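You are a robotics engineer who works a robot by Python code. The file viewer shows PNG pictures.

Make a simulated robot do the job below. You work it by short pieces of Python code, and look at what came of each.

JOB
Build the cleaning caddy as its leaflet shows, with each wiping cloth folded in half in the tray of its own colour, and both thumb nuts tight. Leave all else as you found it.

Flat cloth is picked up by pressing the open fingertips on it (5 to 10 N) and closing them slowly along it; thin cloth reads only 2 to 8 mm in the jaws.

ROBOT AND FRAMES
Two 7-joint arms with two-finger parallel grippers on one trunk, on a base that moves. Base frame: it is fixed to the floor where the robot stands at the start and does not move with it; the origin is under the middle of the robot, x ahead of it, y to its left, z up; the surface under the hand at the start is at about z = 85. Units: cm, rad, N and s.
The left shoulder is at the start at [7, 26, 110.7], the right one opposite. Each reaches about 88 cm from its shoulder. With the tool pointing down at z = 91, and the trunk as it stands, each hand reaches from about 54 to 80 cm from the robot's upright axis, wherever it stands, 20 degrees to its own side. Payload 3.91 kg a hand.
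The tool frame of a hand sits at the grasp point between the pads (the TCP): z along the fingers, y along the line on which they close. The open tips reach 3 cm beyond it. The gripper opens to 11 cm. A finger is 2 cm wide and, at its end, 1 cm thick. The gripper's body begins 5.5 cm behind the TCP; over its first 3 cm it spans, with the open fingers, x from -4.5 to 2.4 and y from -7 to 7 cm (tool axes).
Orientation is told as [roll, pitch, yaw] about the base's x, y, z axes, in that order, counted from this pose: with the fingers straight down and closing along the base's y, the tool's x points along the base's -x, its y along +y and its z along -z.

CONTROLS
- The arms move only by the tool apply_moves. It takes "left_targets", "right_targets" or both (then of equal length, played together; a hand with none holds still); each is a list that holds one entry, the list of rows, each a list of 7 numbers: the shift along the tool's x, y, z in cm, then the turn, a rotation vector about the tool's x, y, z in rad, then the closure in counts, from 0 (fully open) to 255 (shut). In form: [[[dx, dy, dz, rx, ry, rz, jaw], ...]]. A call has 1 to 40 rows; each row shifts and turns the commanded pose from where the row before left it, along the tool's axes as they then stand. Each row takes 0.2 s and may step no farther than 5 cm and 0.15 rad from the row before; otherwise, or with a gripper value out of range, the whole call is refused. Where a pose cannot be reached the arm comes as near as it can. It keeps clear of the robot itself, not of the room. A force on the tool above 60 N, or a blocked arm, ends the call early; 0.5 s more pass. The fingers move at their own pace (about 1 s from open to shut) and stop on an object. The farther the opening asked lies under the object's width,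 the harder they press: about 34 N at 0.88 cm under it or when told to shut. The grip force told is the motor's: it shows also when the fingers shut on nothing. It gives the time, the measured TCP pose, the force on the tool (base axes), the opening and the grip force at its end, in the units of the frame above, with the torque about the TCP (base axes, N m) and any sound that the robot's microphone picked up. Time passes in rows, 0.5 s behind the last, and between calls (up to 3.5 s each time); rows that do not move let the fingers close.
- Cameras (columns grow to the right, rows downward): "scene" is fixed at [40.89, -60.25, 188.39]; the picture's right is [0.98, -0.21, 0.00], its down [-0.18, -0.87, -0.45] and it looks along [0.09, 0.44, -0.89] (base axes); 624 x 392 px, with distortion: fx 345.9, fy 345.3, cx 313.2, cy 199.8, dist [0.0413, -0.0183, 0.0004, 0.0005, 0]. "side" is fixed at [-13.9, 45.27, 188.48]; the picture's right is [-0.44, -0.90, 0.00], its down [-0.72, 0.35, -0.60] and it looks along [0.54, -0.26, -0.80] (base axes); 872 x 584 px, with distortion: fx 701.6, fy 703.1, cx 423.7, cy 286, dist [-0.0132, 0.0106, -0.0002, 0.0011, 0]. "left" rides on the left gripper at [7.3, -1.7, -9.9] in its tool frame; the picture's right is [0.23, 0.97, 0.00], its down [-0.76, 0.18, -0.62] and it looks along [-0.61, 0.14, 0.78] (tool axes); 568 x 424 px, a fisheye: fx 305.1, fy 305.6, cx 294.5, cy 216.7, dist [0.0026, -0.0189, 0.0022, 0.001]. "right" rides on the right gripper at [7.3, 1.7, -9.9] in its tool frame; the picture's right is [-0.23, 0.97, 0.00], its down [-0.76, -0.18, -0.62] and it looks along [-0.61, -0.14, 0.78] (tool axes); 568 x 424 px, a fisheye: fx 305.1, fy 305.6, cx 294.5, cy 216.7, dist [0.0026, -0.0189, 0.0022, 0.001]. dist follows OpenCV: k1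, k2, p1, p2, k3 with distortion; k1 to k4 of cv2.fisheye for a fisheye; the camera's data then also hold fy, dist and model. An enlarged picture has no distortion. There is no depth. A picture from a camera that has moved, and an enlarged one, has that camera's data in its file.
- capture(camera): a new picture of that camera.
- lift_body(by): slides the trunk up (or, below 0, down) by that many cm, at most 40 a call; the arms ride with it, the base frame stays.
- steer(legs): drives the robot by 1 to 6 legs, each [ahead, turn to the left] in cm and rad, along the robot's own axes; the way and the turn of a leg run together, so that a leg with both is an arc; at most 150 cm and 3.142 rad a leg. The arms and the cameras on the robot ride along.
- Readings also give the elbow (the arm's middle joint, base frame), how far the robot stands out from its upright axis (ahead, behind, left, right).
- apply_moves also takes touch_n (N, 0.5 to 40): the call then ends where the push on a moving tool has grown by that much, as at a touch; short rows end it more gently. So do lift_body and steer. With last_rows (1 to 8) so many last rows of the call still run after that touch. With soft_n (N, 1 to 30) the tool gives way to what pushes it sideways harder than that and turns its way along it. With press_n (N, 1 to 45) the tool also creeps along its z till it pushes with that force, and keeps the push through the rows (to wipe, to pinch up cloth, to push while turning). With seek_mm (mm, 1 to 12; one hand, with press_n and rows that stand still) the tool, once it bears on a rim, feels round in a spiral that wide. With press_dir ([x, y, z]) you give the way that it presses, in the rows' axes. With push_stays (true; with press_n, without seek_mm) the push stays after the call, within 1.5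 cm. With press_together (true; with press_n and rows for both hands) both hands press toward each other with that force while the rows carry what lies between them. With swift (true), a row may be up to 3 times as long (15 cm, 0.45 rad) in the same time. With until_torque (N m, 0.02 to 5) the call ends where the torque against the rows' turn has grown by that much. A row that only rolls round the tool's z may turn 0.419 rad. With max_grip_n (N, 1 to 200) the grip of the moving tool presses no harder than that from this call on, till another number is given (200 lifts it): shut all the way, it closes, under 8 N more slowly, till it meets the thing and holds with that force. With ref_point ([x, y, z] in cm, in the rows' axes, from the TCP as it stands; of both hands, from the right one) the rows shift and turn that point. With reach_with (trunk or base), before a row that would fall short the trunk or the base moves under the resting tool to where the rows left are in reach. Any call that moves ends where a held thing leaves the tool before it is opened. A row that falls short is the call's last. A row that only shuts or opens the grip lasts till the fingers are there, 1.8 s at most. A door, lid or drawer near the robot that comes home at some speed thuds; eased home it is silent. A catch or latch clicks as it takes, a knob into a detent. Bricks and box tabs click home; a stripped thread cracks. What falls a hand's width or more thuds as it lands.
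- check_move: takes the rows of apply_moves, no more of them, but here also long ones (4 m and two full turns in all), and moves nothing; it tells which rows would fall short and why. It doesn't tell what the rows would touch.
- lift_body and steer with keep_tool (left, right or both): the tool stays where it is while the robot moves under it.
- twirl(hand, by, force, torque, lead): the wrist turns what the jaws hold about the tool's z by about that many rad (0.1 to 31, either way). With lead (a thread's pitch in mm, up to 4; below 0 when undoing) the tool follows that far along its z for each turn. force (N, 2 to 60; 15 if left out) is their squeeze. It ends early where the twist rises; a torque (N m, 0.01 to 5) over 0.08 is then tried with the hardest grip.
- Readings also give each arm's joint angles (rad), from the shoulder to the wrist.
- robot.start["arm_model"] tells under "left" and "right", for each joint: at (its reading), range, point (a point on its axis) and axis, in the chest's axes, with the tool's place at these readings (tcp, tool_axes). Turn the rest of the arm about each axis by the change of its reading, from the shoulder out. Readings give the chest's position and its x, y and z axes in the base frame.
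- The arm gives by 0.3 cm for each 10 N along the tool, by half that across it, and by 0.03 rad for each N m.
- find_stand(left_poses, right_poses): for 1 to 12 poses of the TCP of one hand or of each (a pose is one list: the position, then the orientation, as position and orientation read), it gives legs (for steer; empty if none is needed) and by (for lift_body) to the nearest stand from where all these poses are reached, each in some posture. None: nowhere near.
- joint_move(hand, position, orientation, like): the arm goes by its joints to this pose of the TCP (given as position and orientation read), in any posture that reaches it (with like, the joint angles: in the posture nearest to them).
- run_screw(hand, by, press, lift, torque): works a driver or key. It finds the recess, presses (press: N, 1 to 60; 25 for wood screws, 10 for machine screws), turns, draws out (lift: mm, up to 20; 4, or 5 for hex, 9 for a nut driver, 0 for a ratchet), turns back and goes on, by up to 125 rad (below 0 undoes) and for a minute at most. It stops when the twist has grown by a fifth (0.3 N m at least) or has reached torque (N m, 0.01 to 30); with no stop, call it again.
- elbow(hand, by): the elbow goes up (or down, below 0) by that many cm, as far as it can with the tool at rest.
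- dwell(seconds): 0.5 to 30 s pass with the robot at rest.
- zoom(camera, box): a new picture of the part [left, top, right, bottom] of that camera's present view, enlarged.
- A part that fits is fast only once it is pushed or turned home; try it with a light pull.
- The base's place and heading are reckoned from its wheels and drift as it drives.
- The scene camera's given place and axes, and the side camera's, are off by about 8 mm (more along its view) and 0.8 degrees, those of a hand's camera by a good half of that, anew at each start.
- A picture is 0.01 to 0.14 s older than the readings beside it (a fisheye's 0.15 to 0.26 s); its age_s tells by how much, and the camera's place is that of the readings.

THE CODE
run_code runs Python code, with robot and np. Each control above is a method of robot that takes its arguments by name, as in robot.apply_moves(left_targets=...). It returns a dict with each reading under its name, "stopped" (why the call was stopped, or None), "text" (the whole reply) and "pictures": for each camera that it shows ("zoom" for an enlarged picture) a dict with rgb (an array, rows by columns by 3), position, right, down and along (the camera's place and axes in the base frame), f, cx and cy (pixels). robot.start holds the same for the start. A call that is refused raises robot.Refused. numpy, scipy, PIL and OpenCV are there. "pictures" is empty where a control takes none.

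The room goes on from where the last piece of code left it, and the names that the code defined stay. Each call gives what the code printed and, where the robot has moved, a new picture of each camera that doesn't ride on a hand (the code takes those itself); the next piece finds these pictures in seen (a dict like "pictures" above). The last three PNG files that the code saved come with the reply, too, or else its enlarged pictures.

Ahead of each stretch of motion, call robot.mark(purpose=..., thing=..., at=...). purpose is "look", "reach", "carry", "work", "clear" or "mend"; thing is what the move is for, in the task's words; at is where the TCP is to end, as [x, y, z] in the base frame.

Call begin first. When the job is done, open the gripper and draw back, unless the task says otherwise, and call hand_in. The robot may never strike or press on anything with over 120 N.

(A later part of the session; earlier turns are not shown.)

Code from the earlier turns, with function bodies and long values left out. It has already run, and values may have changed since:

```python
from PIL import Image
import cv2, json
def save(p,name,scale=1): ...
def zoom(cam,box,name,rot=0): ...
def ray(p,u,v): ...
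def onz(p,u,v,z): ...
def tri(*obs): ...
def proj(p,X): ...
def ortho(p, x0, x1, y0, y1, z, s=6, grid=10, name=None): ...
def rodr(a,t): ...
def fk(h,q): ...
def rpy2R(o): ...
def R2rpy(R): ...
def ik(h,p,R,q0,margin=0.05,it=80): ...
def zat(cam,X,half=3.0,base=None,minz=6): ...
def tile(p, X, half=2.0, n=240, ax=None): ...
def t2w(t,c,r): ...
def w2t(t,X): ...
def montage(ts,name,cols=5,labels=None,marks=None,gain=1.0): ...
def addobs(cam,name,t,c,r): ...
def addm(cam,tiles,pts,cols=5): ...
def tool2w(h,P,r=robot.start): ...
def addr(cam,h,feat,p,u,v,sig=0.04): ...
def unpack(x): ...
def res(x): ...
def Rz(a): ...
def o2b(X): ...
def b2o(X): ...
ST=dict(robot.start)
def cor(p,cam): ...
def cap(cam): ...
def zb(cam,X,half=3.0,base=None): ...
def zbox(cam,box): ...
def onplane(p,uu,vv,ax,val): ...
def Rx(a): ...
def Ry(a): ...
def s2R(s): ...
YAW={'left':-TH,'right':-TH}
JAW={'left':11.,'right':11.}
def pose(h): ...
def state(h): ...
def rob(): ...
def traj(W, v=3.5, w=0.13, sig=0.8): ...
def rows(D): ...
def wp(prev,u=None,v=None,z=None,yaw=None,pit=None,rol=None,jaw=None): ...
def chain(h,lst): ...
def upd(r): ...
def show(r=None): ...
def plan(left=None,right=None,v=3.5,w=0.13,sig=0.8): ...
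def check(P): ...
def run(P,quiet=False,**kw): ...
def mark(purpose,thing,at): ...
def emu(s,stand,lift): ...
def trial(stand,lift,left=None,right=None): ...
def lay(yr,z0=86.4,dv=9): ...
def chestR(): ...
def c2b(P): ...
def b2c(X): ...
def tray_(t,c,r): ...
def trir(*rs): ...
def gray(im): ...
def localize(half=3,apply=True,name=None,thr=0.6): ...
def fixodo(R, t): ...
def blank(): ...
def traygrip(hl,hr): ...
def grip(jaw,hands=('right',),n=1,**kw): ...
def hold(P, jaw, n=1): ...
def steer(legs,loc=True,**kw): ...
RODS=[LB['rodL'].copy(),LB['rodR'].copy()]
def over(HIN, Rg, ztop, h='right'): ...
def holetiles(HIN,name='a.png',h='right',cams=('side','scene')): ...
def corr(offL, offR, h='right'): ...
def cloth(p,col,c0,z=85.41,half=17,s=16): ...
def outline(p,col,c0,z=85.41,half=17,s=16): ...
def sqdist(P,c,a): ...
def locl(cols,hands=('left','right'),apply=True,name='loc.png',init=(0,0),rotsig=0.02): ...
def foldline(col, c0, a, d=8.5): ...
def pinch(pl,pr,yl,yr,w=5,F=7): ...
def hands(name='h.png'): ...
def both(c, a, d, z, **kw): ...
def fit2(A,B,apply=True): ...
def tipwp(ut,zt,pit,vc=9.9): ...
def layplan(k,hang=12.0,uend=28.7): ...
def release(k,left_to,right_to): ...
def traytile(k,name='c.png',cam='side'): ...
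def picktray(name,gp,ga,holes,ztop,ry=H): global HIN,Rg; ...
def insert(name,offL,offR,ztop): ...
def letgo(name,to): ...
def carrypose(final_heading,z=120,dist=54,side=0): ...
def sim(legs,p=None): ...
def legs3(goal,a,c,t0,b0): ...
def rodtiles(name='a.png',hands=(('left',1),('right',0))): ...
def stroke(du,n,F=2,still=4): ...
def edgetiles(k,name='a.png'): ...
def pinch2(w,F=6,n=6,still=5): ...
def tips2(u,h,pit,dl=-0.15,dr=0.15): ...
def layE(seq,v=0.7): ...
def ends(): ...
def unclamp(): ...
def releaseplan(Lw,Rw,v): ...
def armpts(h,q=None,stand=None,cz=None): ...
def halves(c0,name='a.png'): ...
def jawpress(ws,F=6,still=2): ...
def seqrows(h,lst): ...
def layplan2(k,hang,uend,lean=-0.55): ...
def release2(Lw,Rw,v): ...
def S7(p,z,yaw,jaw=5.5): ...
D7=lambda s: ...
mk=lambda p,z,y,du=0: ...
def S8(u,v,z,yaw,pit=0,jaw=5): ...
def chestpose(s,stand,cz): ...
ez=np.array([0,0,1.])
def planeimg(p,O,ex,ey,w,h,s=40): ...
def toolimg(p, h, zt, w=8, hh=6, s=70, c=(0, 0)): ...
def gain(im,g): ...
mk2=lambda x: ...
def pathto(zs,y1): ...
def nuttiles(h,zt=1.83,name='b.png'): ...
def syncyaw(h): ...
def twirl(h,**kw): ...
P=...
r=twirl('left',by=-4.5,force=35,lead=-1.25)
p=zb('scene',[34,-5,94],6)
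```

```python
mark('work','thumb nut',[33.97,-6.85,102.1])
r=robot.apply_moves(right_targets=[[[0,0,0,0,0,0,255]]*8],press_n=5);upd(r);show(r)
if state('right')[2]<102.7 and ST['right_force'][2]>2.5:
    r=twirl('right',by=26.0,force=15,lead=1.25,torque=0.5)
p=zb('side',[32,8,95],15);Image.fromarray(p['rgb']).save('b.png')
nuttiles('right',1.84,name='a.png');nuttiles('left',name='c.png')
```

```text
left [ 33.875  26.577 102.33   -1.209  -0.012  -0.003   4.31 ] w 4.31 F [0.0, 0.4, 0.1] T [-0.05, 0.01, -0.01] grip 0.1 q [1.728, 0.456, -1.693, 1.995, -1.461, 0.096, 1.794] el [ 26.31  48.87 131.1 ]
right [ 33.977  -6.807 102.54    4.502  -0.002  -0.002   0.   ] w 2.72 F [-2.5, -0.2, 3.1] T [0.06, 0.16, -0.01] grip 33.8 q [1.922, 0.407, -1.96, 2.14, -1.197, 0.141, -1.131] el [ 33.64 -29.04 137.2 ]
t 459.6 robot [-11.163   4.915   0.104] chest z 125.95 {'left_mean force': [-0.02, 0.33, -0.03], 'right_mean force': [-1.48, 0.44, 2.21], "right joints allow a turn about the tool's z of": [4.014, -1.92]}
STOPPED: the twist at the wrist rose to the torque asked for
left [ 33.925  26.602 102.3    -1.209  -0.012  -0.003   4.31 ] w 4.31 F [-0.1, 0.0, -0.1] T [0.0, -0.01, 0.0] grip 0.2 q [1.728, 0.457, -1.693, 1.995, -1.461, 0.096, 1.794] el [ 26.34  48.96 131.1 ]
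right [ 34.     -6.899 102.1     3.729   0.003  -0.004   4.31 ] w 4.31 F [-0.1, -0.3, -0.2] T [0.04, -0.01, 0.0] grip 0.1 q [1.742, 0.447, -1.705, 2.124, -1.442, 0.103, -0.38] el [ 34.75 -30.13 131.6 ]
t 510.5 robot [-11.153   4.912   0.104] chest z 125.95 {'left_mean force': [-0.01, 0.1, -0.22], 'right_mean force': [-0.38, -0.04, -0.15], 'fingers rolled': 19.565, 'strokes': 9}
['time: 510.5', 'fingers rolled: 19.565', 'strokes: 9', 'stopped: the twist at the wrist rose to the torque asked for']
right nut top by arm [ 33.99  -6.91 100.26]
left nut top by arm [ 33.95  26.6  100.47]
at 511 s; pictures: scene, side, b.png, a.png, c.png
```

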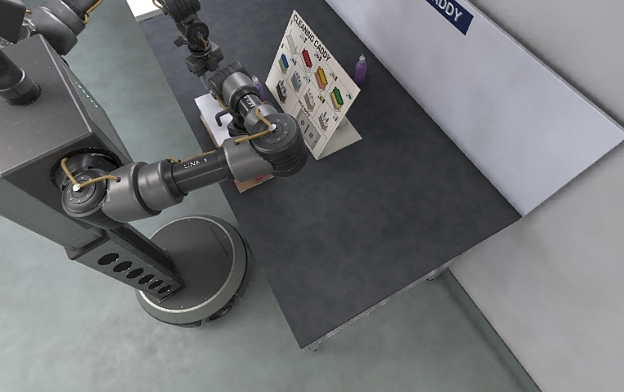

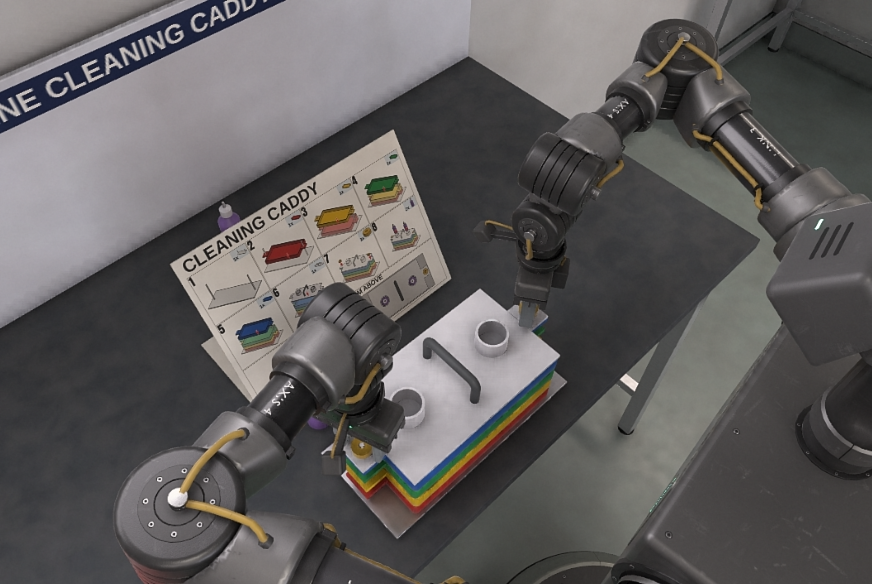

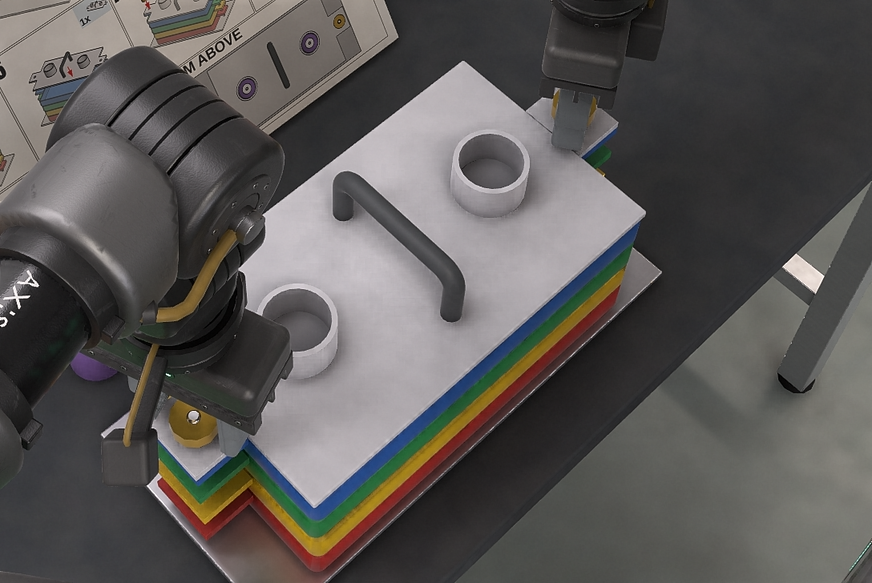

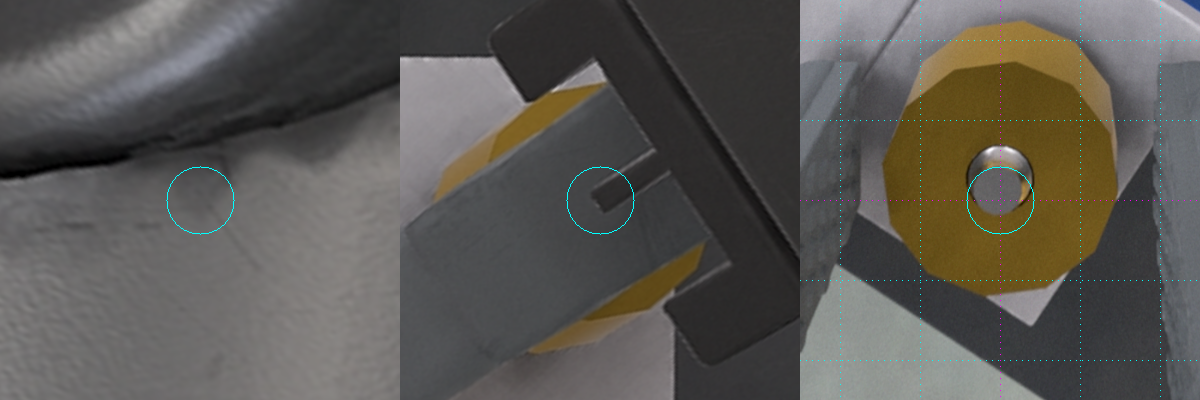

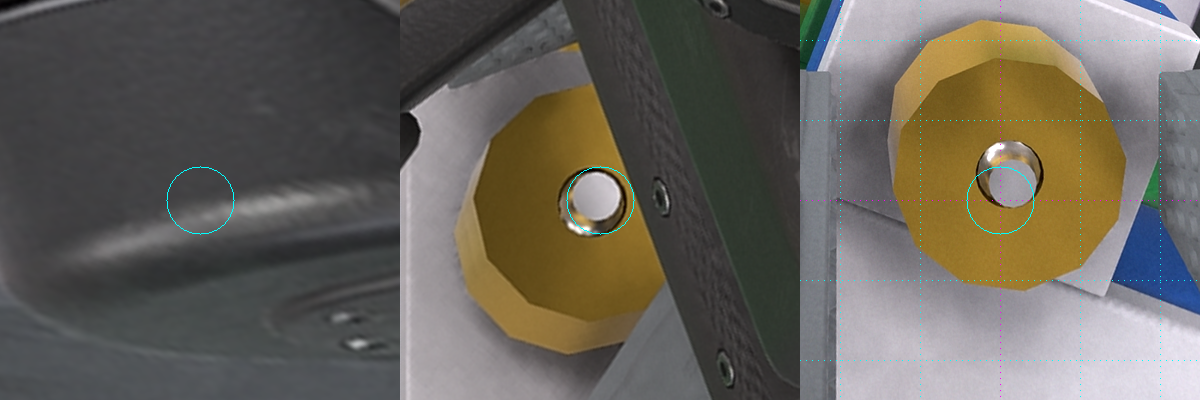

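```python
mark('work','thumb nut',[33.95,26.62,102.2])
r=twirl('left',by=8.0,force=15,lead=1.25,torque=0.5)
p=zb('side',[32,8,95],15);Image.fromarray(p['rgb']).save('b.png')
nuttiles('right',1.84,name='a.png');nuttiles('left',name='c.png')
```

```text
STOPPED: the twist at the wrist rose to the torque asked for
left [ 34.014  26.679 102.16   -3.198  -0.007  -0.005   4.31 ] w 4.31 F [0.2, 0.1, 0.0] T [-0.02, 0.03, -0.01] grip 0.2 q [1.716, 0.461, -1.679, 1.986, -1.471, 0.094, -0.208] el [ 26.28  49.09 130.7 ]
right [ 33.993  -6.886 102.11    3.729   0.003  -0.004   4.31 ] w 4.31 F [-0.1, -0.2, -0.4] T [0.03, 0.0, 0.0] grip 0.0 q [1.742, 0.447, -1.705, 2.124, -1.442, 0.103, -0.38] el [ 34.75 -30.13 131.6 ]
t 534.8 robot [-11.153   4.912   0.104] chest z 125.95 {'left_mean force': [0.0, 0.08, 0.09], 'right_mean force': [-0.18, -0.36, -0.39], 'fingers rolled': 6.056, 'strokes': 5}
['time: 534.8', 'fingers rolled: 6.056', 'strokes: 5', 'stopped: the twist at the wrist rose to the torque asked for']
right nut top by arm [ 33.99  -6.89 100.27]
left nut top by arm [ 34.03  26.67 100.33]
at 535 s; pictures: scene, side, b.png, a.png, c.png
```

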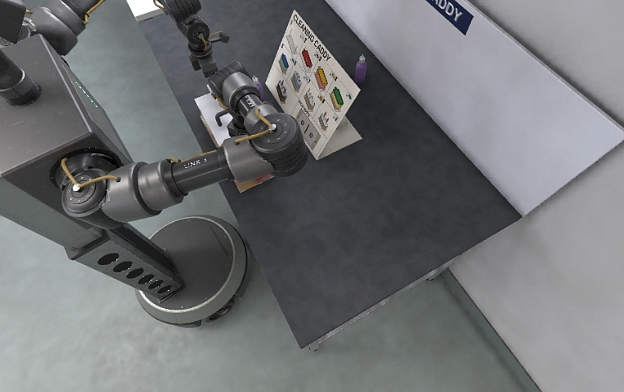

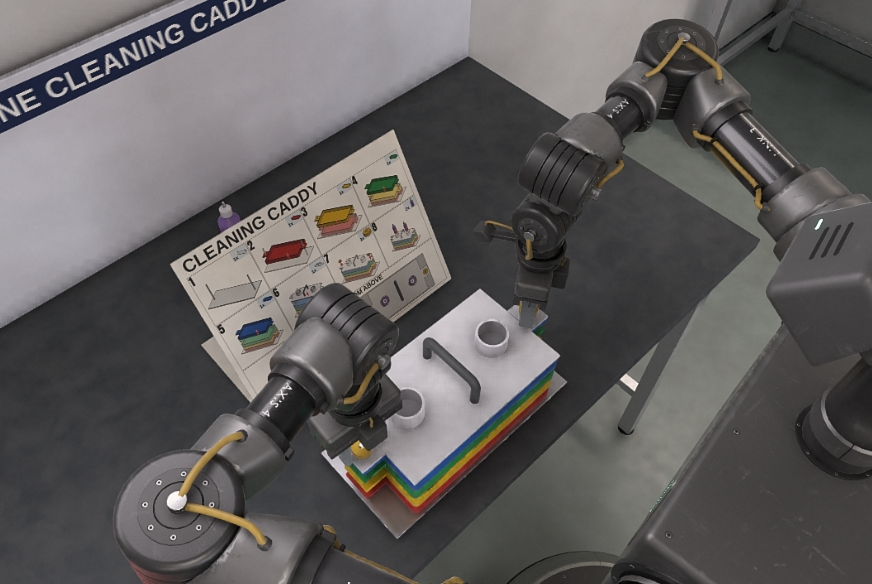

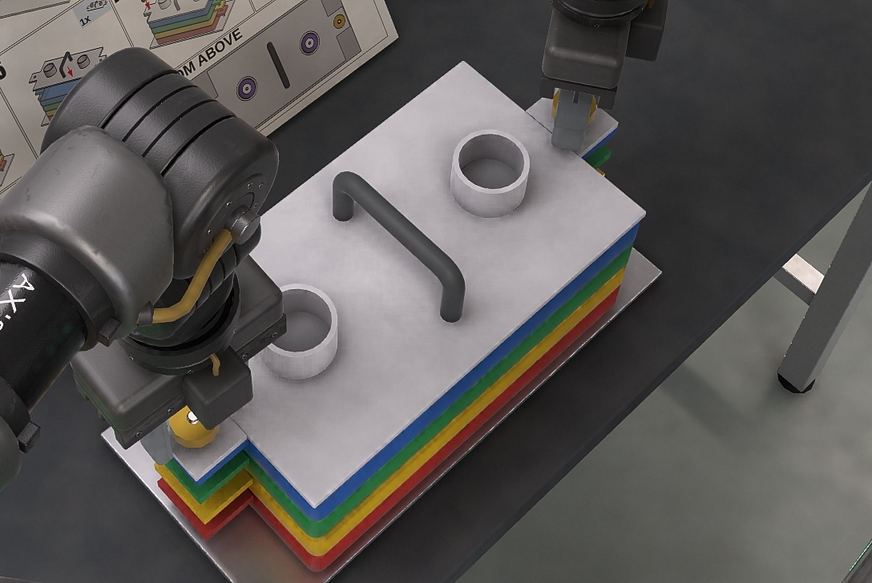

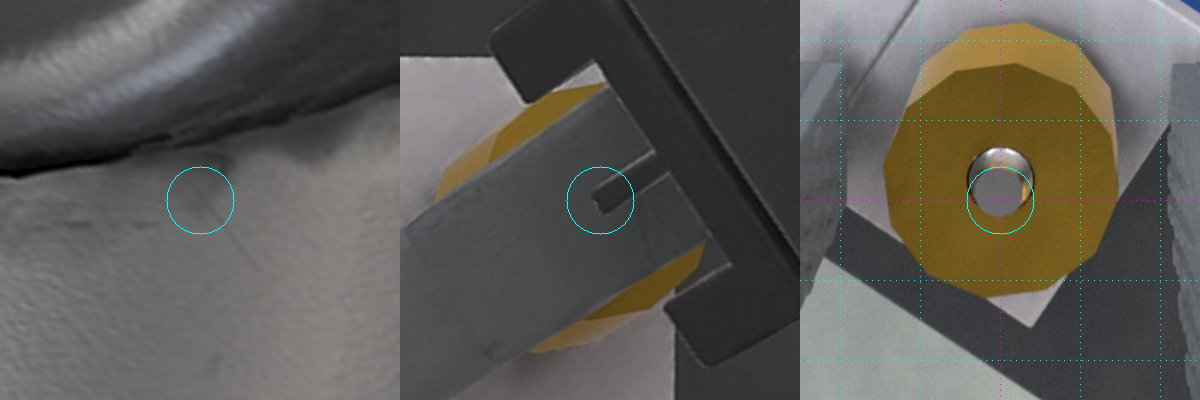

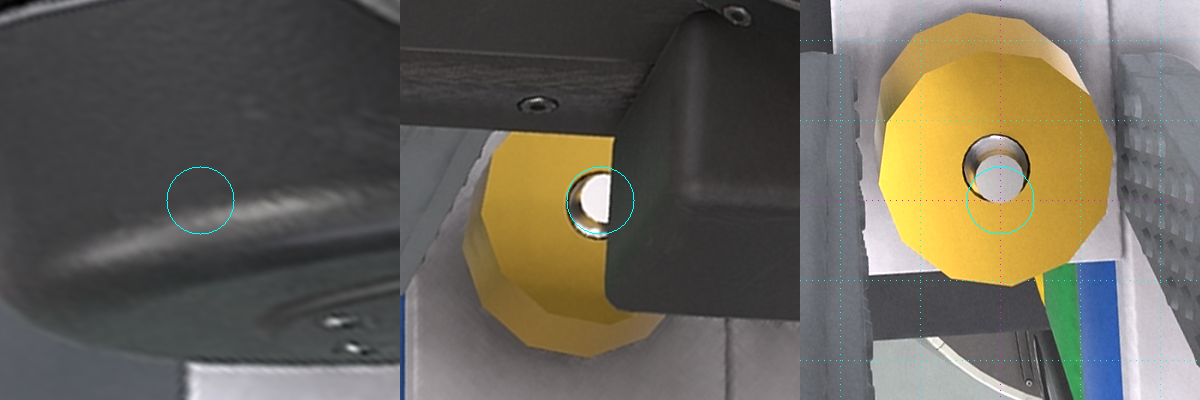

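```python
mark('work','thumb nut',[33.99,-6.89,102.1])
y0=state('right')[3]
r=robot.apply_moves(right_targets=[[[0,0,0,0,0,0,255]]+[[0,0,0,0,0,0.05,255]]*14],until_torque=0.7);upd(r);JAW['right']=0
YAW['right']=state('right')[3];show(r);print('turned',y0-state('right')[3]);print([l for l in r['text'].split('\n') if 'sound' in l or 'heard' in l])
nuttiles('right',1.84,name='a.png')
```

```text
left [ 34.007  26.692 102.16   -3.198  -0.007  -0.005   4.31 ] w 4.31 F [-0.6, 0.6, 0.3] T [-0.09, -0.08, -0.01] grip 0.1 q [1.716, 0.461, -1.679, 1.986, -1.471, 0.094, -0.208] el [ 26.28  49.09 130.7 ]
right [ 34.009  -6.902 102.09    3.034   0.002   0.      0.   ] w 2.77 F [-0.1, 0.1, -0.3] T [-0.05, -0.03, 0.0] grip 34.1 q [1.897, 0.415, -1.939, 2.136, -1.216, 0.133, 0.332] el [ 33.86 -29.32 136.4 ]
t 539.1 robot [-11.163   4.915   0.104] chest z 125.95 {"right joints allow a turn about the tool's z of": [2.618, -3.316]}
turned 0.694998015392077
[]
right nut top by arm [ 34.01  -6.9  100.25]
at 539 s; pictures: scene, side, a.png
```

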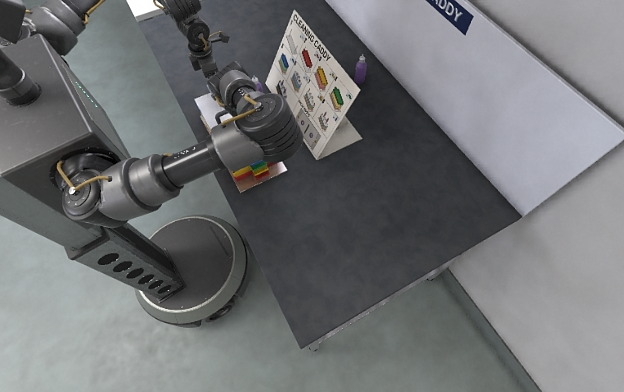

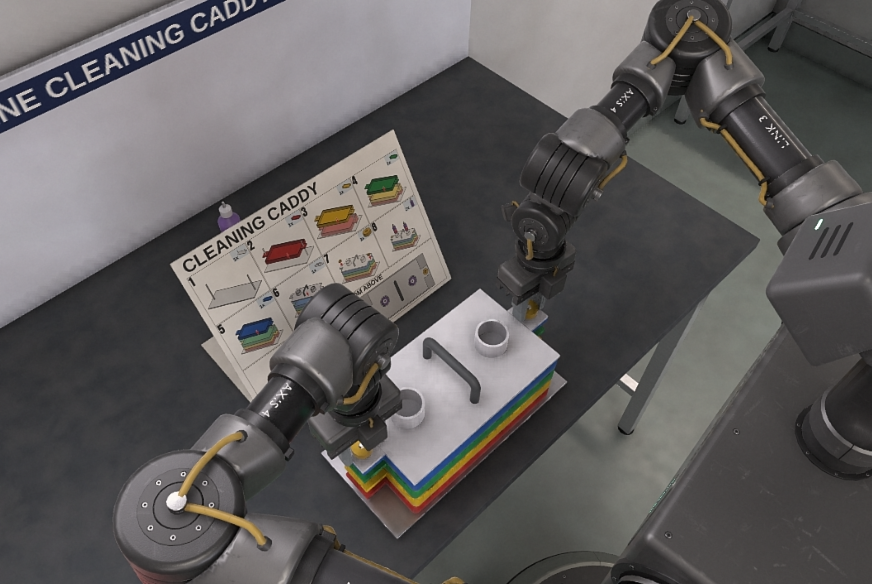

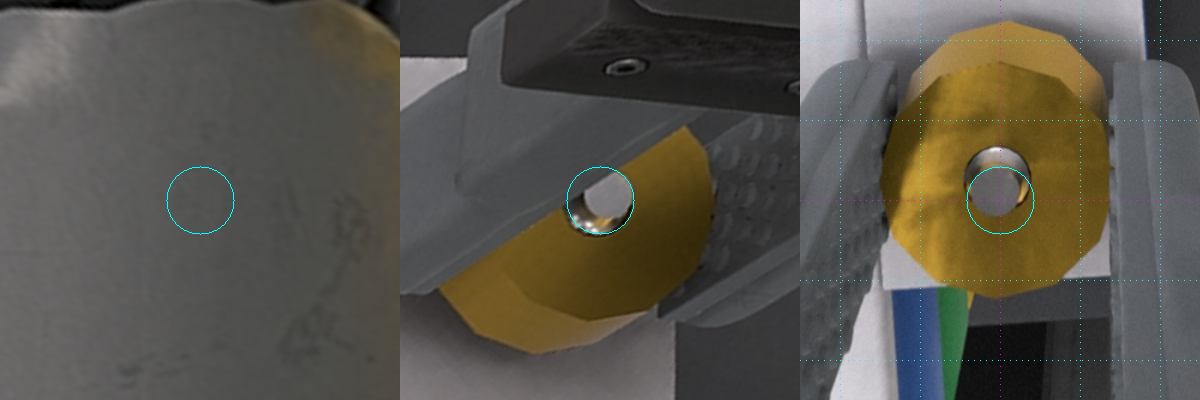

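```python
def nutang(h,zt,name=None):
    # angle of the nut's corners in the bench frame, modulo 30 degrees, from the hand camera
    pp,R=pose(h);X=np.r_[RODS[0 if h=='left' else 1][:2],zt];t=tile(zb(h,X,2.5),X,half=2.2,n=440);return t
t0=nutang('right',100.25)
y0=state('right')[3]
r=robot.apply_moves(right_targets=[[[0,0,0,0,0,0.03,255]]*7],until_torque=0.45);upd(r)
YAW['right']=state('right')[3];show(r);print('turned',y0-state('right')[3]);print(r['text'])
t1=nutang('right',100.25);montage([t0,t1],'a.png',cols=2,gain=1.5)
```

```text
STOPPED: stopped in row 6 (right hand): the torque grew by the amount asked; the commanded pose is now the measured one
left [ 33.985  26.688 102.17   -3.198  -0.009  -0.005   4.31 ] w 4.31 F [-0.4, 0.3, 0.3] T [-0.05, -0.05, -0.01] grip 0.0 q [1.716, 0.461, -1.679, 1.986, -1.471, 0.094, -0.208] el [ 26.28  49.09 130.7 ]
right [ 33.977  -6.902 102.09    2.914   0.002   0.      0.   ] w 2.69 F [-1.2, -1.1, 0.4] T [0.3, -0.06, -0.15] grip 33.9 q [1.89, 0.417, -1.93, 2.136, -1.225, 0.131, 0.45] el [ 33.86 -29.32 136.21]
t 540.7 robot [-11.163   4.915   0.104] chest z 125.95 {"right joints allow a turn about the tool's z of": [2.443, -3.491], 'stopped in row 6 (right hand)': 'the torque grew by the amount asked; the commanded pose is now the measured one'}
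turned 0.11999977387197758
time: 540.7
left_position: [23.97, 36.39, 102.17]
left_orientation: [0.005, 0.009, -2.883]
left_force: [-0.4, 0.3, 0.3]
left_wrist_torque: [-0.05, -0.05, -0.01]
left_gripper_width: 4.31
left_finger_force: 0.0
left_joint angles: [1.716, 0.461, -1.679, 1.986, -1.471, 0.094, -0.208]
left_elbow: [9.7, 55.3, 130.7]
right_position: [34.37, 4.45, 102.09]
right_orientation: [0.0, -0.002, -3.054]
right_force: [-1.2, -1.1, 0.4]
right_wrist_torque: [0.3, -0.06, -0.15]
right_gripper_width: 2.69
right_finger_force: 33.9
right_joint angles: [1.89, 0.417, -1.93, 2.136, -1.225, 0.131, 0.45]
right_elbow: [41.2, -16.9, 136.21]
right joints allow a turn about the tool's z of: [2.443, -3.491]
trunk travel left (down, up): [-77.0, 17.0]
robot x, y, heading: [-12.21, 1.7, 0.419]
stands out: [57.0, 28.0, 46.0, 46.0]
chest position: [-12.24, 1.62, 125.95]
chest axes: [[0.9131, 0.4076, 0.0], [-0.4076, 0.9131, -0.0001], [-0.0001, 0.0001, 1.0]]
stopped in row 6 (right hand): the torque grew by the amount asked; the commanded pose is now the measured one
at 541 s; pictures: scene, side, a.png
```

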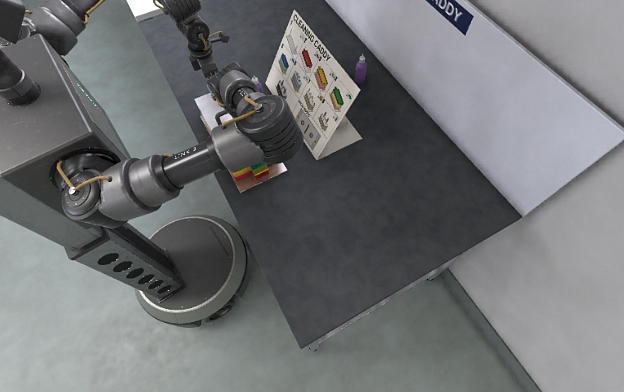

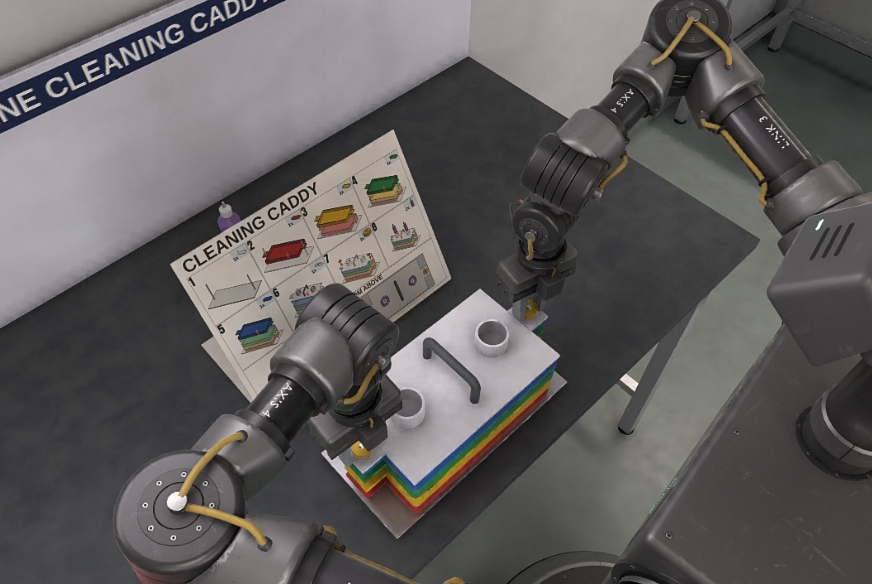

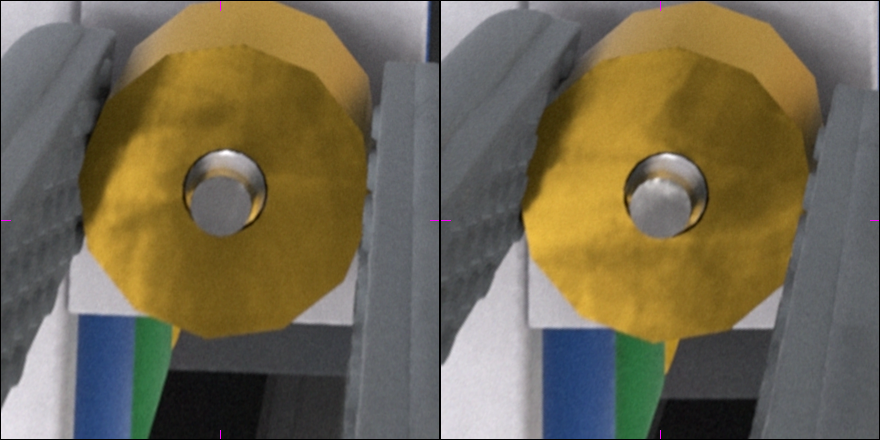

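```python
t0=nutang('left',100.25)
mark('work','thumb nut',[33.99,26.69,102.2])
y0=state('left')[3]
r=robot.apply_moves(left_targets=[[[0,0,0,0,0,0,255]]+[[0,0,0,0,0,0.05,255]]*8],until_torque=0.7);upd(r);JAW['left']=0
YAW['left']=state('left')[3];show(r);print('turned',y0-state('left')[3]);print([l for l in r['text'].split('\n') if not l.startswith(('left_','right_','chest','robot x','stands','trunk'))])
t1=nutang('left',100.25);montage([t0,t1],'a.png',cols=2,gain=1.2)
```

```text
STOPPED: stopped in row 6 (left hand): the torque grew by the amount asked; the commanded pose is now the measured one
left [ 34.048  26.657 102.15   -3.385  -0.004  -0.005   0.   ] w 2.72 F [-0.7, 0.5, 0.7] T [-0.15, -0.02, -0.15] grip 34.0 q [1.805, 0.445, -1.817, 1.993, -1.347, 0.131, -0.382] el [ 26.09  48.52 133.39]
right [ 33.977  -6.902 102.09    2.922   0.002   0.      0.   ] w 2.69 F [-0.3, -0.1, -0.1] T [-0.16, 0.13, -0.04] grip 33.5 q [1.892, 0.417, -1.93, 2.138, -1.225, 0.131, 0.442] el [ 33.86 -29.32 136.21]
t 543.7 robot [-11.153   4.912   0.104] chest z 125.92 {"left joints allow a turn about the tool's z of": [2.618, -3.316], 'stopped in row 6 (left hand)': 'the torque grew by the amount asked; the commanded pose is now the measured one'}
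turned 0.18700154243447775
['time: 543.7', "left joints allow a turn about the tool's z of: [2.618, -3.316]", 'stopped in row 6 (left hand): the torque grew by the amount asked; the commanded pose is now the measured one']
at 544 s; pictures: scene, side, a.png
```

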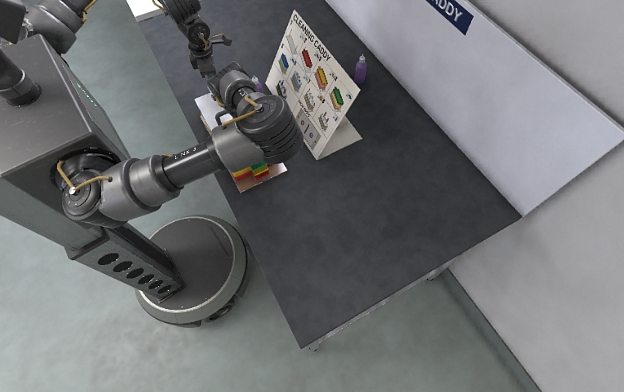

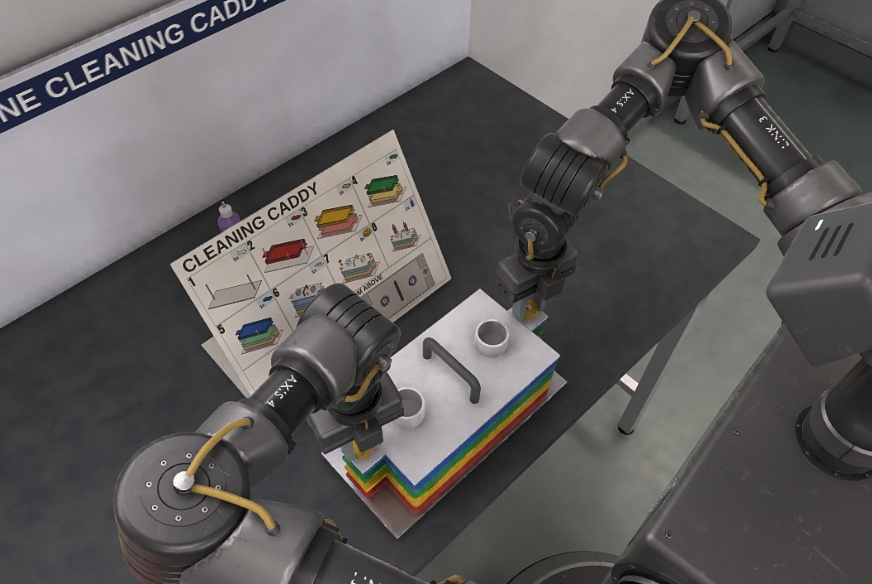

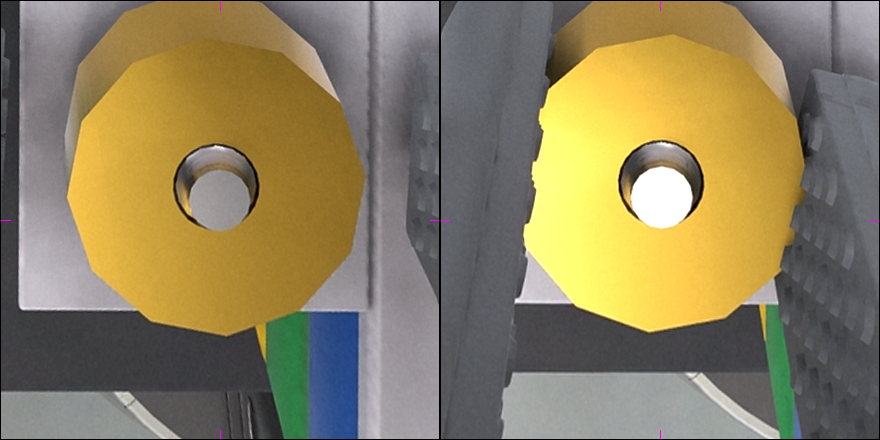

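```python
t0=nutang('right',100.25)
mark('work','thumb nut',[33.99,-6.89,102.1])
y0=state('right')[3]
r=robot.apply_moves(right_targets=[[[0,0,0,0,0,0.05,255]]*8],until_torque=0.65);upd(r)
YAW['right']=state('right')[3];show(r);print('turned',y0-state('right')[3]);print([l for l in r['text'].split('\n') if not l.startswith(('left_','right_','chest','robot x','stands','trunk'))])
t1=nutang('right',100.25);montage([t0,t1],'a.png',cols=2,gain=1.5)
```

```text
STOPPED: stopped in row 3 (right hand): the torque grew by the amount asked; the commanded pose is now the measured one
left [ 34.048  26.657 102.15   -3.38   -0.004  -0.006   0.   ] w 2.72 F [-0.5, 0.2, 0.0] T [0.09, -0.18, 0.18] grip 33.8 q [1.805, 0.445, -1.817, 1.993, -1.347, 0.129, -0.377] el [ 26.12  48.61 133.4 ]
right [ 33.987  -6.905 102.09    2.891   0.002   0.      0.   ] w 2.72 F [-0.1, -0.2, 0.6] T [-0.13, 0.13, 0.0] grip 33.6 q [1.888, 0.419, -1.925, 2.136, -1.23, 0.131, 0.473] el [ 33.95 -29.35 136.1 ]
t 544.5 robot [-11.153   4.912   0.104] chest z 125.92 {"right joints allow a turn about the tool's z of": [2.443, -3.491], 'stopped in row 3 (right hand)': 'the torque grew by the amount asked; the commanded pose is now the measured one'}
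turned 0.030999944726921136
['time: 544.5', "right joints allow a turn about the tool's z of: [2.443, -3.491]", 'stopped in row 3 (right hand): the torque grew by the amount asked; the commanded pose is now the measured one']
at 545 s; pictures: scene, side, a.png
```

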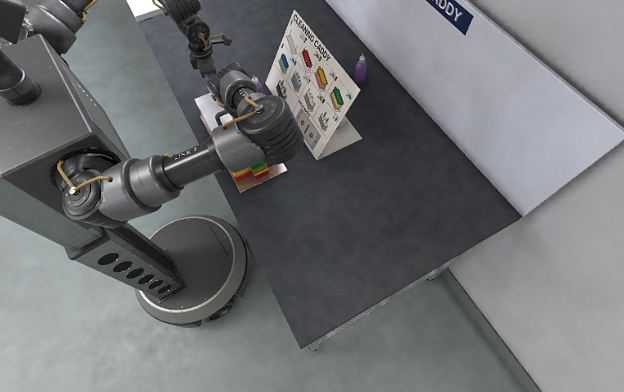

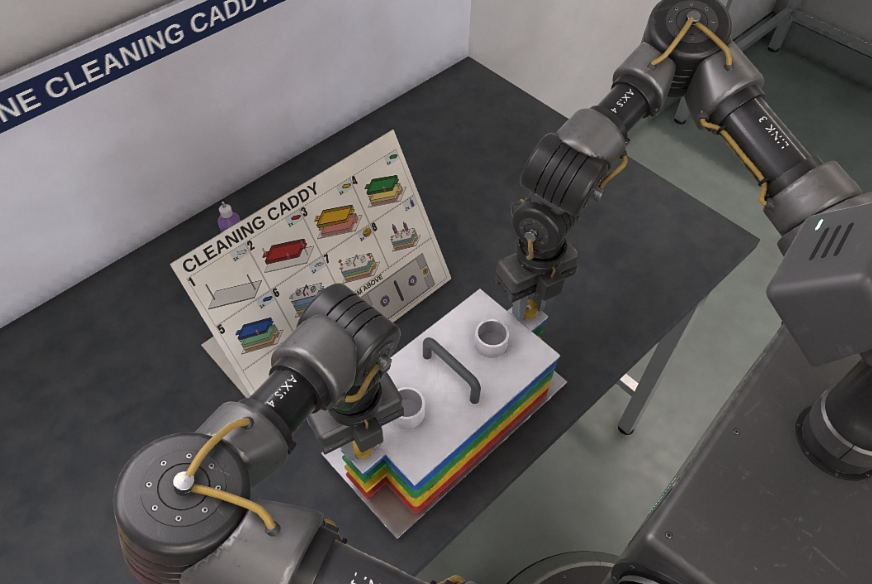

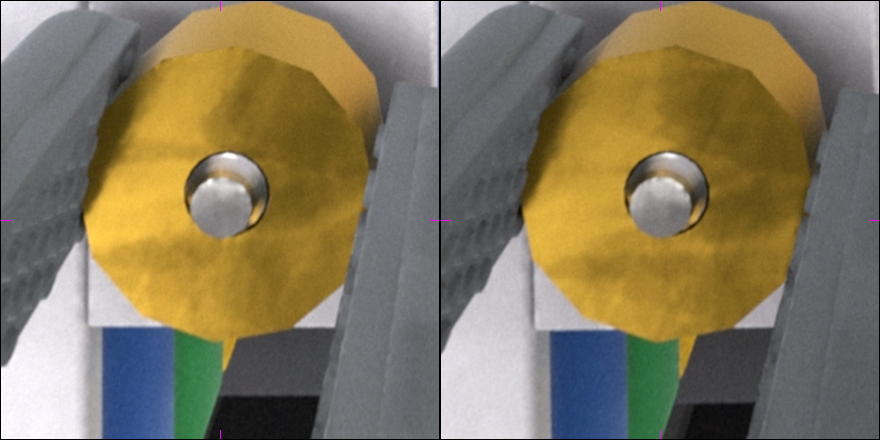

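```python
B1=np.array([48.02,25.15]);B2=np.array([87.36,14.63])
ims=[]
for B,cam in((B2,'scene'),(B2,'side'),(B1,'scene'),(B1,'side')):
    O=np.r_[B,92];p=zb(cam,O,half=6);d=O-np.array(p['position']);ex=np.array([d[1],-d[0],0]);ex/=np.linalg.norm(ex)
    ims.append(planeimg(p,O,ex,ez,7,16,s=40))
Image.fromarray(np.hstack(ims)).save('a.png')
SK=[np.array([33.97,18.3,101.9]),np.array([33.97,1.5,101.9])];ts=[]
for X in SK:
    for cam in('side','scene'):
        t=tile(zb(cam,X,4),X,half=3,n=300);t['marks']=[(150,150,105),(150,150,122)];ts.append(t)
montage(ts,'b.png',cols=4)
```

```text
at 545 s; pictures: a.png, b.png
```

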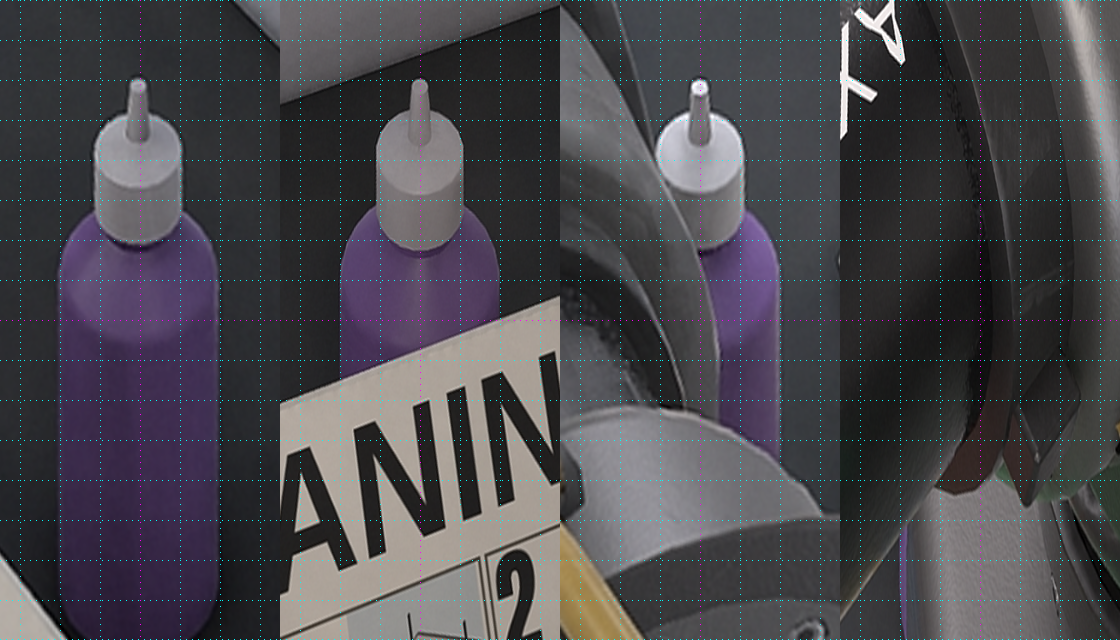

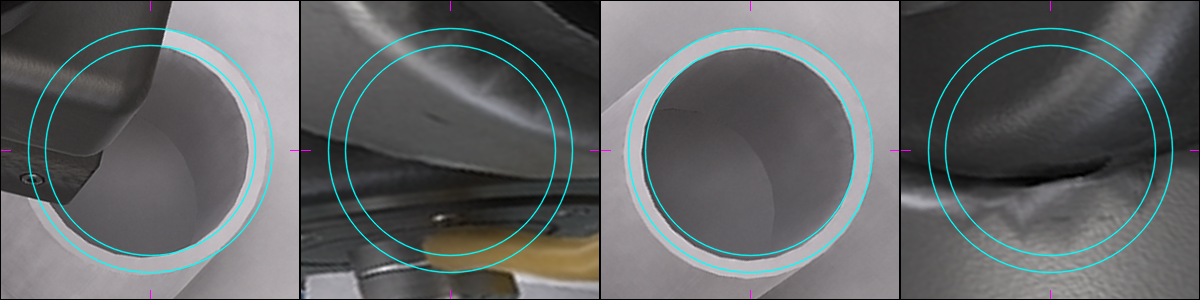

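```python
sl,sr=state('left'),state('right');yb=-np.pi+0.1
P=plan(left=[dict(z=107,jaw=4.5),dict(u=42,v=25.8,z=107,yaw=yb,pit=0,rol=0,jaw=6),dict(u=B1[0],v=B1[1],z=102,jaw=6.5),dict(z=93.3)],
       right=[dict(z=107.5,jaw=4.5),dict(u=34,v=-15,z=108),dict(u=33,v=-27,z=105),dict(u=32,v=-38,z=100)],v=[2,3,3,2.8])
for h,s in(('left',sl),('right',sr)):
    D=P[h];D[:,6]=np.maximum(D[:,6],4.5);P[h]=np.vstack([wp(s,jaw=0),wp(s,jaw=4.5),D[1:]])
print(P['left'].round(1))
r=check(P)
if 'every row' in r['text']:
    mark('reach','bottle',[*B1,93.3]);r=run(P)
    pp,R=pose('left');p=zb('left',pp+1*R[:,2],5)
    Image.fromarray(gain(np.hstack([toolimg(p,'left',pp[2]-93.2,w=9,hh=7,s=60),toolimg(p,'left',3,w=9,hh=7,s=60)]),1.4)).save('a.png')
    ts=[]
    for X in SK:
        for cam in('side','scene'):
            t=tile(zb(cam,X,4),X,half=3,n=300);t['marks']=[(150,150,105),(150,150,122)];ts.append(t)
    montage(ts,'b.png',cols=4)
```

```text
[[ 34.   26.7 102.1  -3.4  -0.   -0.    0. ]
 [ 34.   26.7 102.1  -3.4  -0.   -0.    4.5]
 [ 34.   26.7 102.5  -3.4  -0.   -0.    4.5]
 [ 34.1  26.7 103.6  -3.4  -0.   -0.    4.5]
 [ 34.1  26.6 105.2  -3.4  -0.   -0.    4.5]
 [ 34.9  26.6 106.4  -3.3  -0.   -0.    4.5]
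 [ 36.8  26.4 106.9  -3.3  -0.   -0.    5. ]
 [ 39.4  26.1 106.9  -3.2  -0.   -0.    5.5]
 [ 41.8  25.8 106.6  -3.1  -0.   -0.    5.9]
 [ 43.5  25.6 105.7  -3.   -0.   -0.    6.1]
 [ 44.9  25.5 104.6  -3.   -0.   -0.    6.2]
 [ 46.3  25.3 103.4  -3.   -0.   -0.    6.4]
 [ 47.4  25.2 102.1  -3.    0.    0.    6.4]
 [ 47.9  25.2 100.5  -3.    0.    0.    6.5]
 [ 48.   25.2  98.6  -3.    0.    0.    6.5]
 [ 48.   25.2  96.7  -3.    0.    0.    6.5]
 [ 48.   25.2  95.   -3.    0.    0.    6.5]
 [ 48.   25.2  93.7  -3.    0.    0.    6.5]
 [ 48.   25.2  93.3  -3.    0.    0.    6.5]]
18 rows: every row is in reach
left [48.065 25.098 93.28  -3.039  0.003 -0.002  6.5  ] w 6.52 F [-0.3, 0.4, -0.1] T [-0.06, -0.03, -0.01] grip 0.1 q [1.695, 0.15, -2.121, 1.232, -1.101, 0.29, -0.456] el [ 30.27  38.43 128.9 ]
right [ 32.078 -38.036 100.      2.891   0.001   0.002   4.5  ] w 4.51 F [-0.1, -0.1, -0.1] T [0.0, 0.01, 0.0] grip 0.2 q [2.094, 1.251, -2.22, 2.117, -1.363, 0.061, -0.396] el [ 15.33 -53.89 131.3 ]
t 549.1 robot [-11.153   4.912   0.104] chest z 125.85 {"left joints allow a turn about the tool's z of": [2.793, -3.665], "right joints allow a turn about the tool's z of": [3.316, -2.618]}
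at 549 s; pictures: scene, side, a.png, b.png
```

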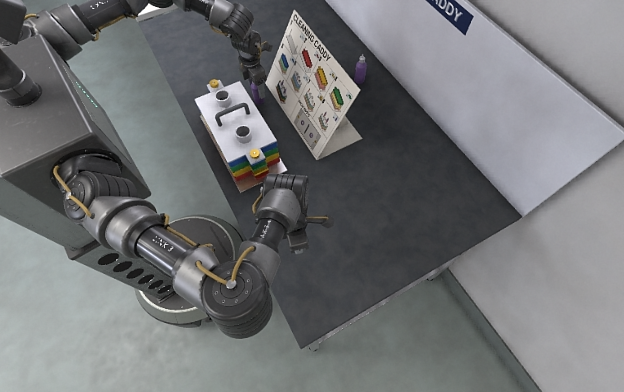

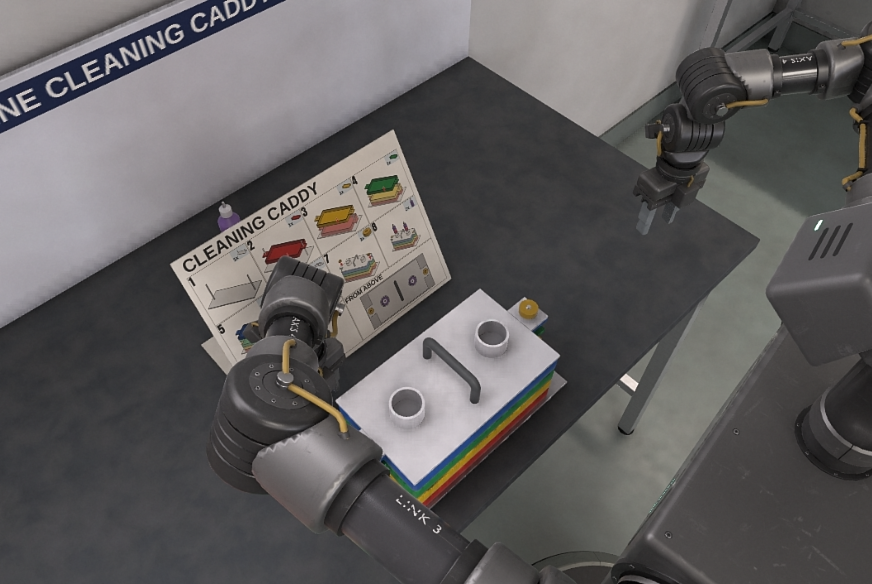

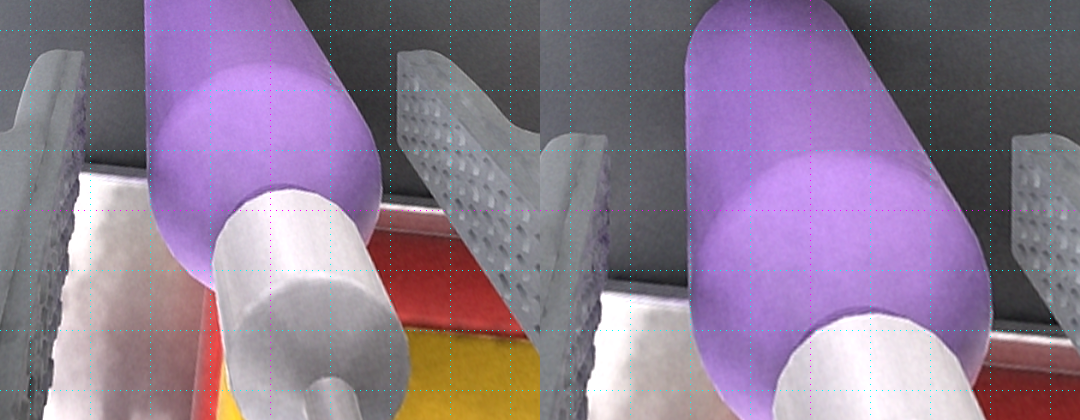

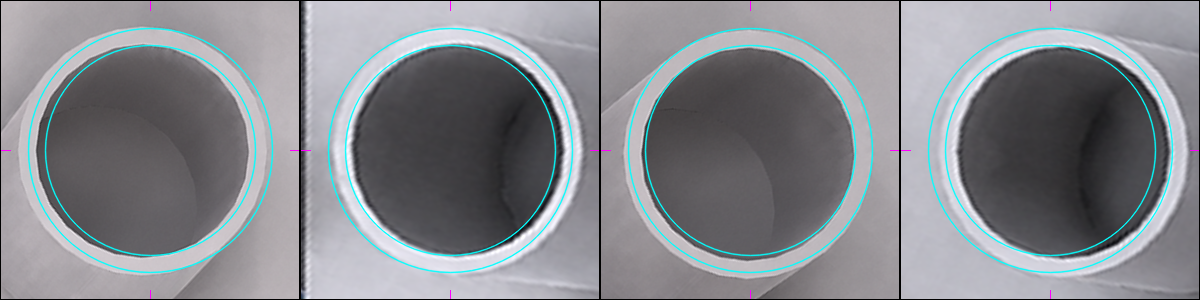

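```python
SK=[np.array([34.02,18.37,101.68]),np.array([33.96,1.43,101.67])]
pp,R=pose('left');c=cap('left')
a=toolimg(zb('left',np.r_[B1,85.2],4),'left',pp[2]-85.2,w=7,hh=7,s=60)
b=toolimg(zb('left',np.r_[B1,96],3),'left',pp[2]-95.95,w=7,hh=7,s=60)
for im,rr in((a,117),(b,65)): cv2.circle(im,(210,210),rr,(255,255,0),1)
Image.fromarray(gain(np.hstack([a,b]),1.4)).save('a.png');print(R.T@(np.r_[B1,93]-pp))
p=zb('scene',np.r_[B1,92],6);Image.fromarray(p['rgb']).save('b.png')
```

```text
[-0.04 -0.06  0.28]
at 549 s; pictures: a.png, b.png
```

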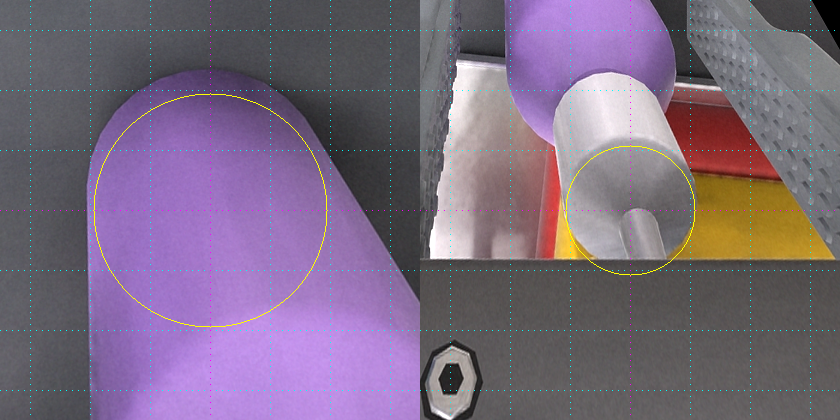

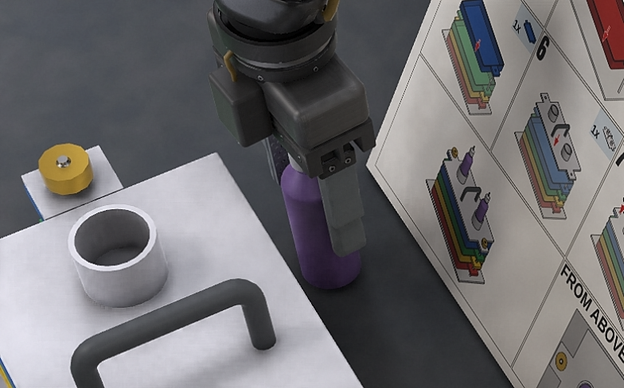

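```python
pp,R=pose('left');g=pp+0.2*R[:,0]-0.2*R[:,1]
P=hold(plan(left=[dict(u=g[0],v=g[1],z=93.2,pit=0,rol=0,jaw=5.2)],v=0.5),0)
mark('reach','bottle',[g[0],g[1],93.2]);r=run(P,max_grip_n=14)
if 3.4<ST['left_gripper_width']<4.1:
    pb,Rb=pose('left');BIN=np.array([0,0,pb[2]-85.2]);zh=SK[1][2]+0.9+BIN[2]
    P=plan(left=[dict(z=96),dict(u=47,v=24,z=111),dict(u=40,v=8,z=114.5),dict(u=SK[1][0]+0.3,v=SK[1][1]+0.5,z=113.5),dict(u=SK[1][0],v=SK[1][1],z=zh,pit=0,rol=0)],v=[1.5,3.2,3.2,2.5,1.2])
    r=check(P)
    if 'every row' in r['text']:
        mark('carry','bottle',[*SK[1][:2],zh]);r=run(P)
        def bottiles(k,name='a.png'):
            pp,R=pose('left');X=pp+R@BIN;print('foot by arm',X,'off socket',X-SK[k]);ts=[]
            for cam in('side','scene'):
                Y=np.r_[SK[k][:2],X[2]];t=tile(zb(cam,Y,4),Y,half=3,n=360);t['marks']=[(180,180,117)];ts.append(t)
            Y=np.r_[SK[k][:2],X[2]];t=tile(zb('left',Y,4.5),Y,half=3,n=360);t['marks']=[(180,180,117)];ts.append(t)
            montage(ts,name,cols=3,gain=1.2)
        bottiles(1);hands()
```

```text
left [48.193 25.329 93.25  -3.045 -0.007  0.001  0.   ] w 3.98 F [0.4, -0.1, 0.2] T [-0.07, -0.04, -0.01] grip 13.0 q [1.695, 0.155, -2.121, 1.237, -1.096, 0.278, -0.461] el [ 30.14  38.68 128.9 ]
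right [ 32.097 -38.074  99.97    2.891   0.002   0.      4.5  ] w 4.51 F [-0.2, -0.1, -0.2] T [0.0, -0.02, 0.0] grip 0.0 q [2.093, 1.251, -2.22, 2.115, -1.363, 0.061, -0.396] el [ 15.33 -53.89 131.3 ]
t 551.2 robot [-11.153   4.912   0.104] chest z 125.85 {"left joints allow a turn about the tool's z of": [2.793, -3.665]}
21 rows: every row is in reach
left [ 34.111   1.384 110.57   -3.043   0.005  -0.      0.   ] w 3.98 F [0.3, 0.2, -1.1] T [-0.03, 0.04, 0.0] grip 12.7 q [2.056, -0.208, -1.831, 1.552, -1.21, 0.485, 0.209] el [ 26.56  24.17 142.3 ]
right [ 32.129 -38.042  99.96    2.891   0.002   0.      4.5  ] w 4.51 F [0.0, -0.3, -0.2] T [0.03, 0.01, -0.01] grip 0.1 q [2.089, 1.25, -2.22, 2.114, -1.36, 0.058, -0.396] el [ 15.46 -53.82 131.4 ]
t 555.8 robot [-11.163   4.915   0.104] chest z 125.96 {"left joints allow a turn about the tool's z of": [2.618, -2.793]}
foot by arm [ 34.07   1.38 102.52] off socket [ 0.11 -0.05  0.85]
at 556 s; pictures: scene, side, a.png, h.png
```

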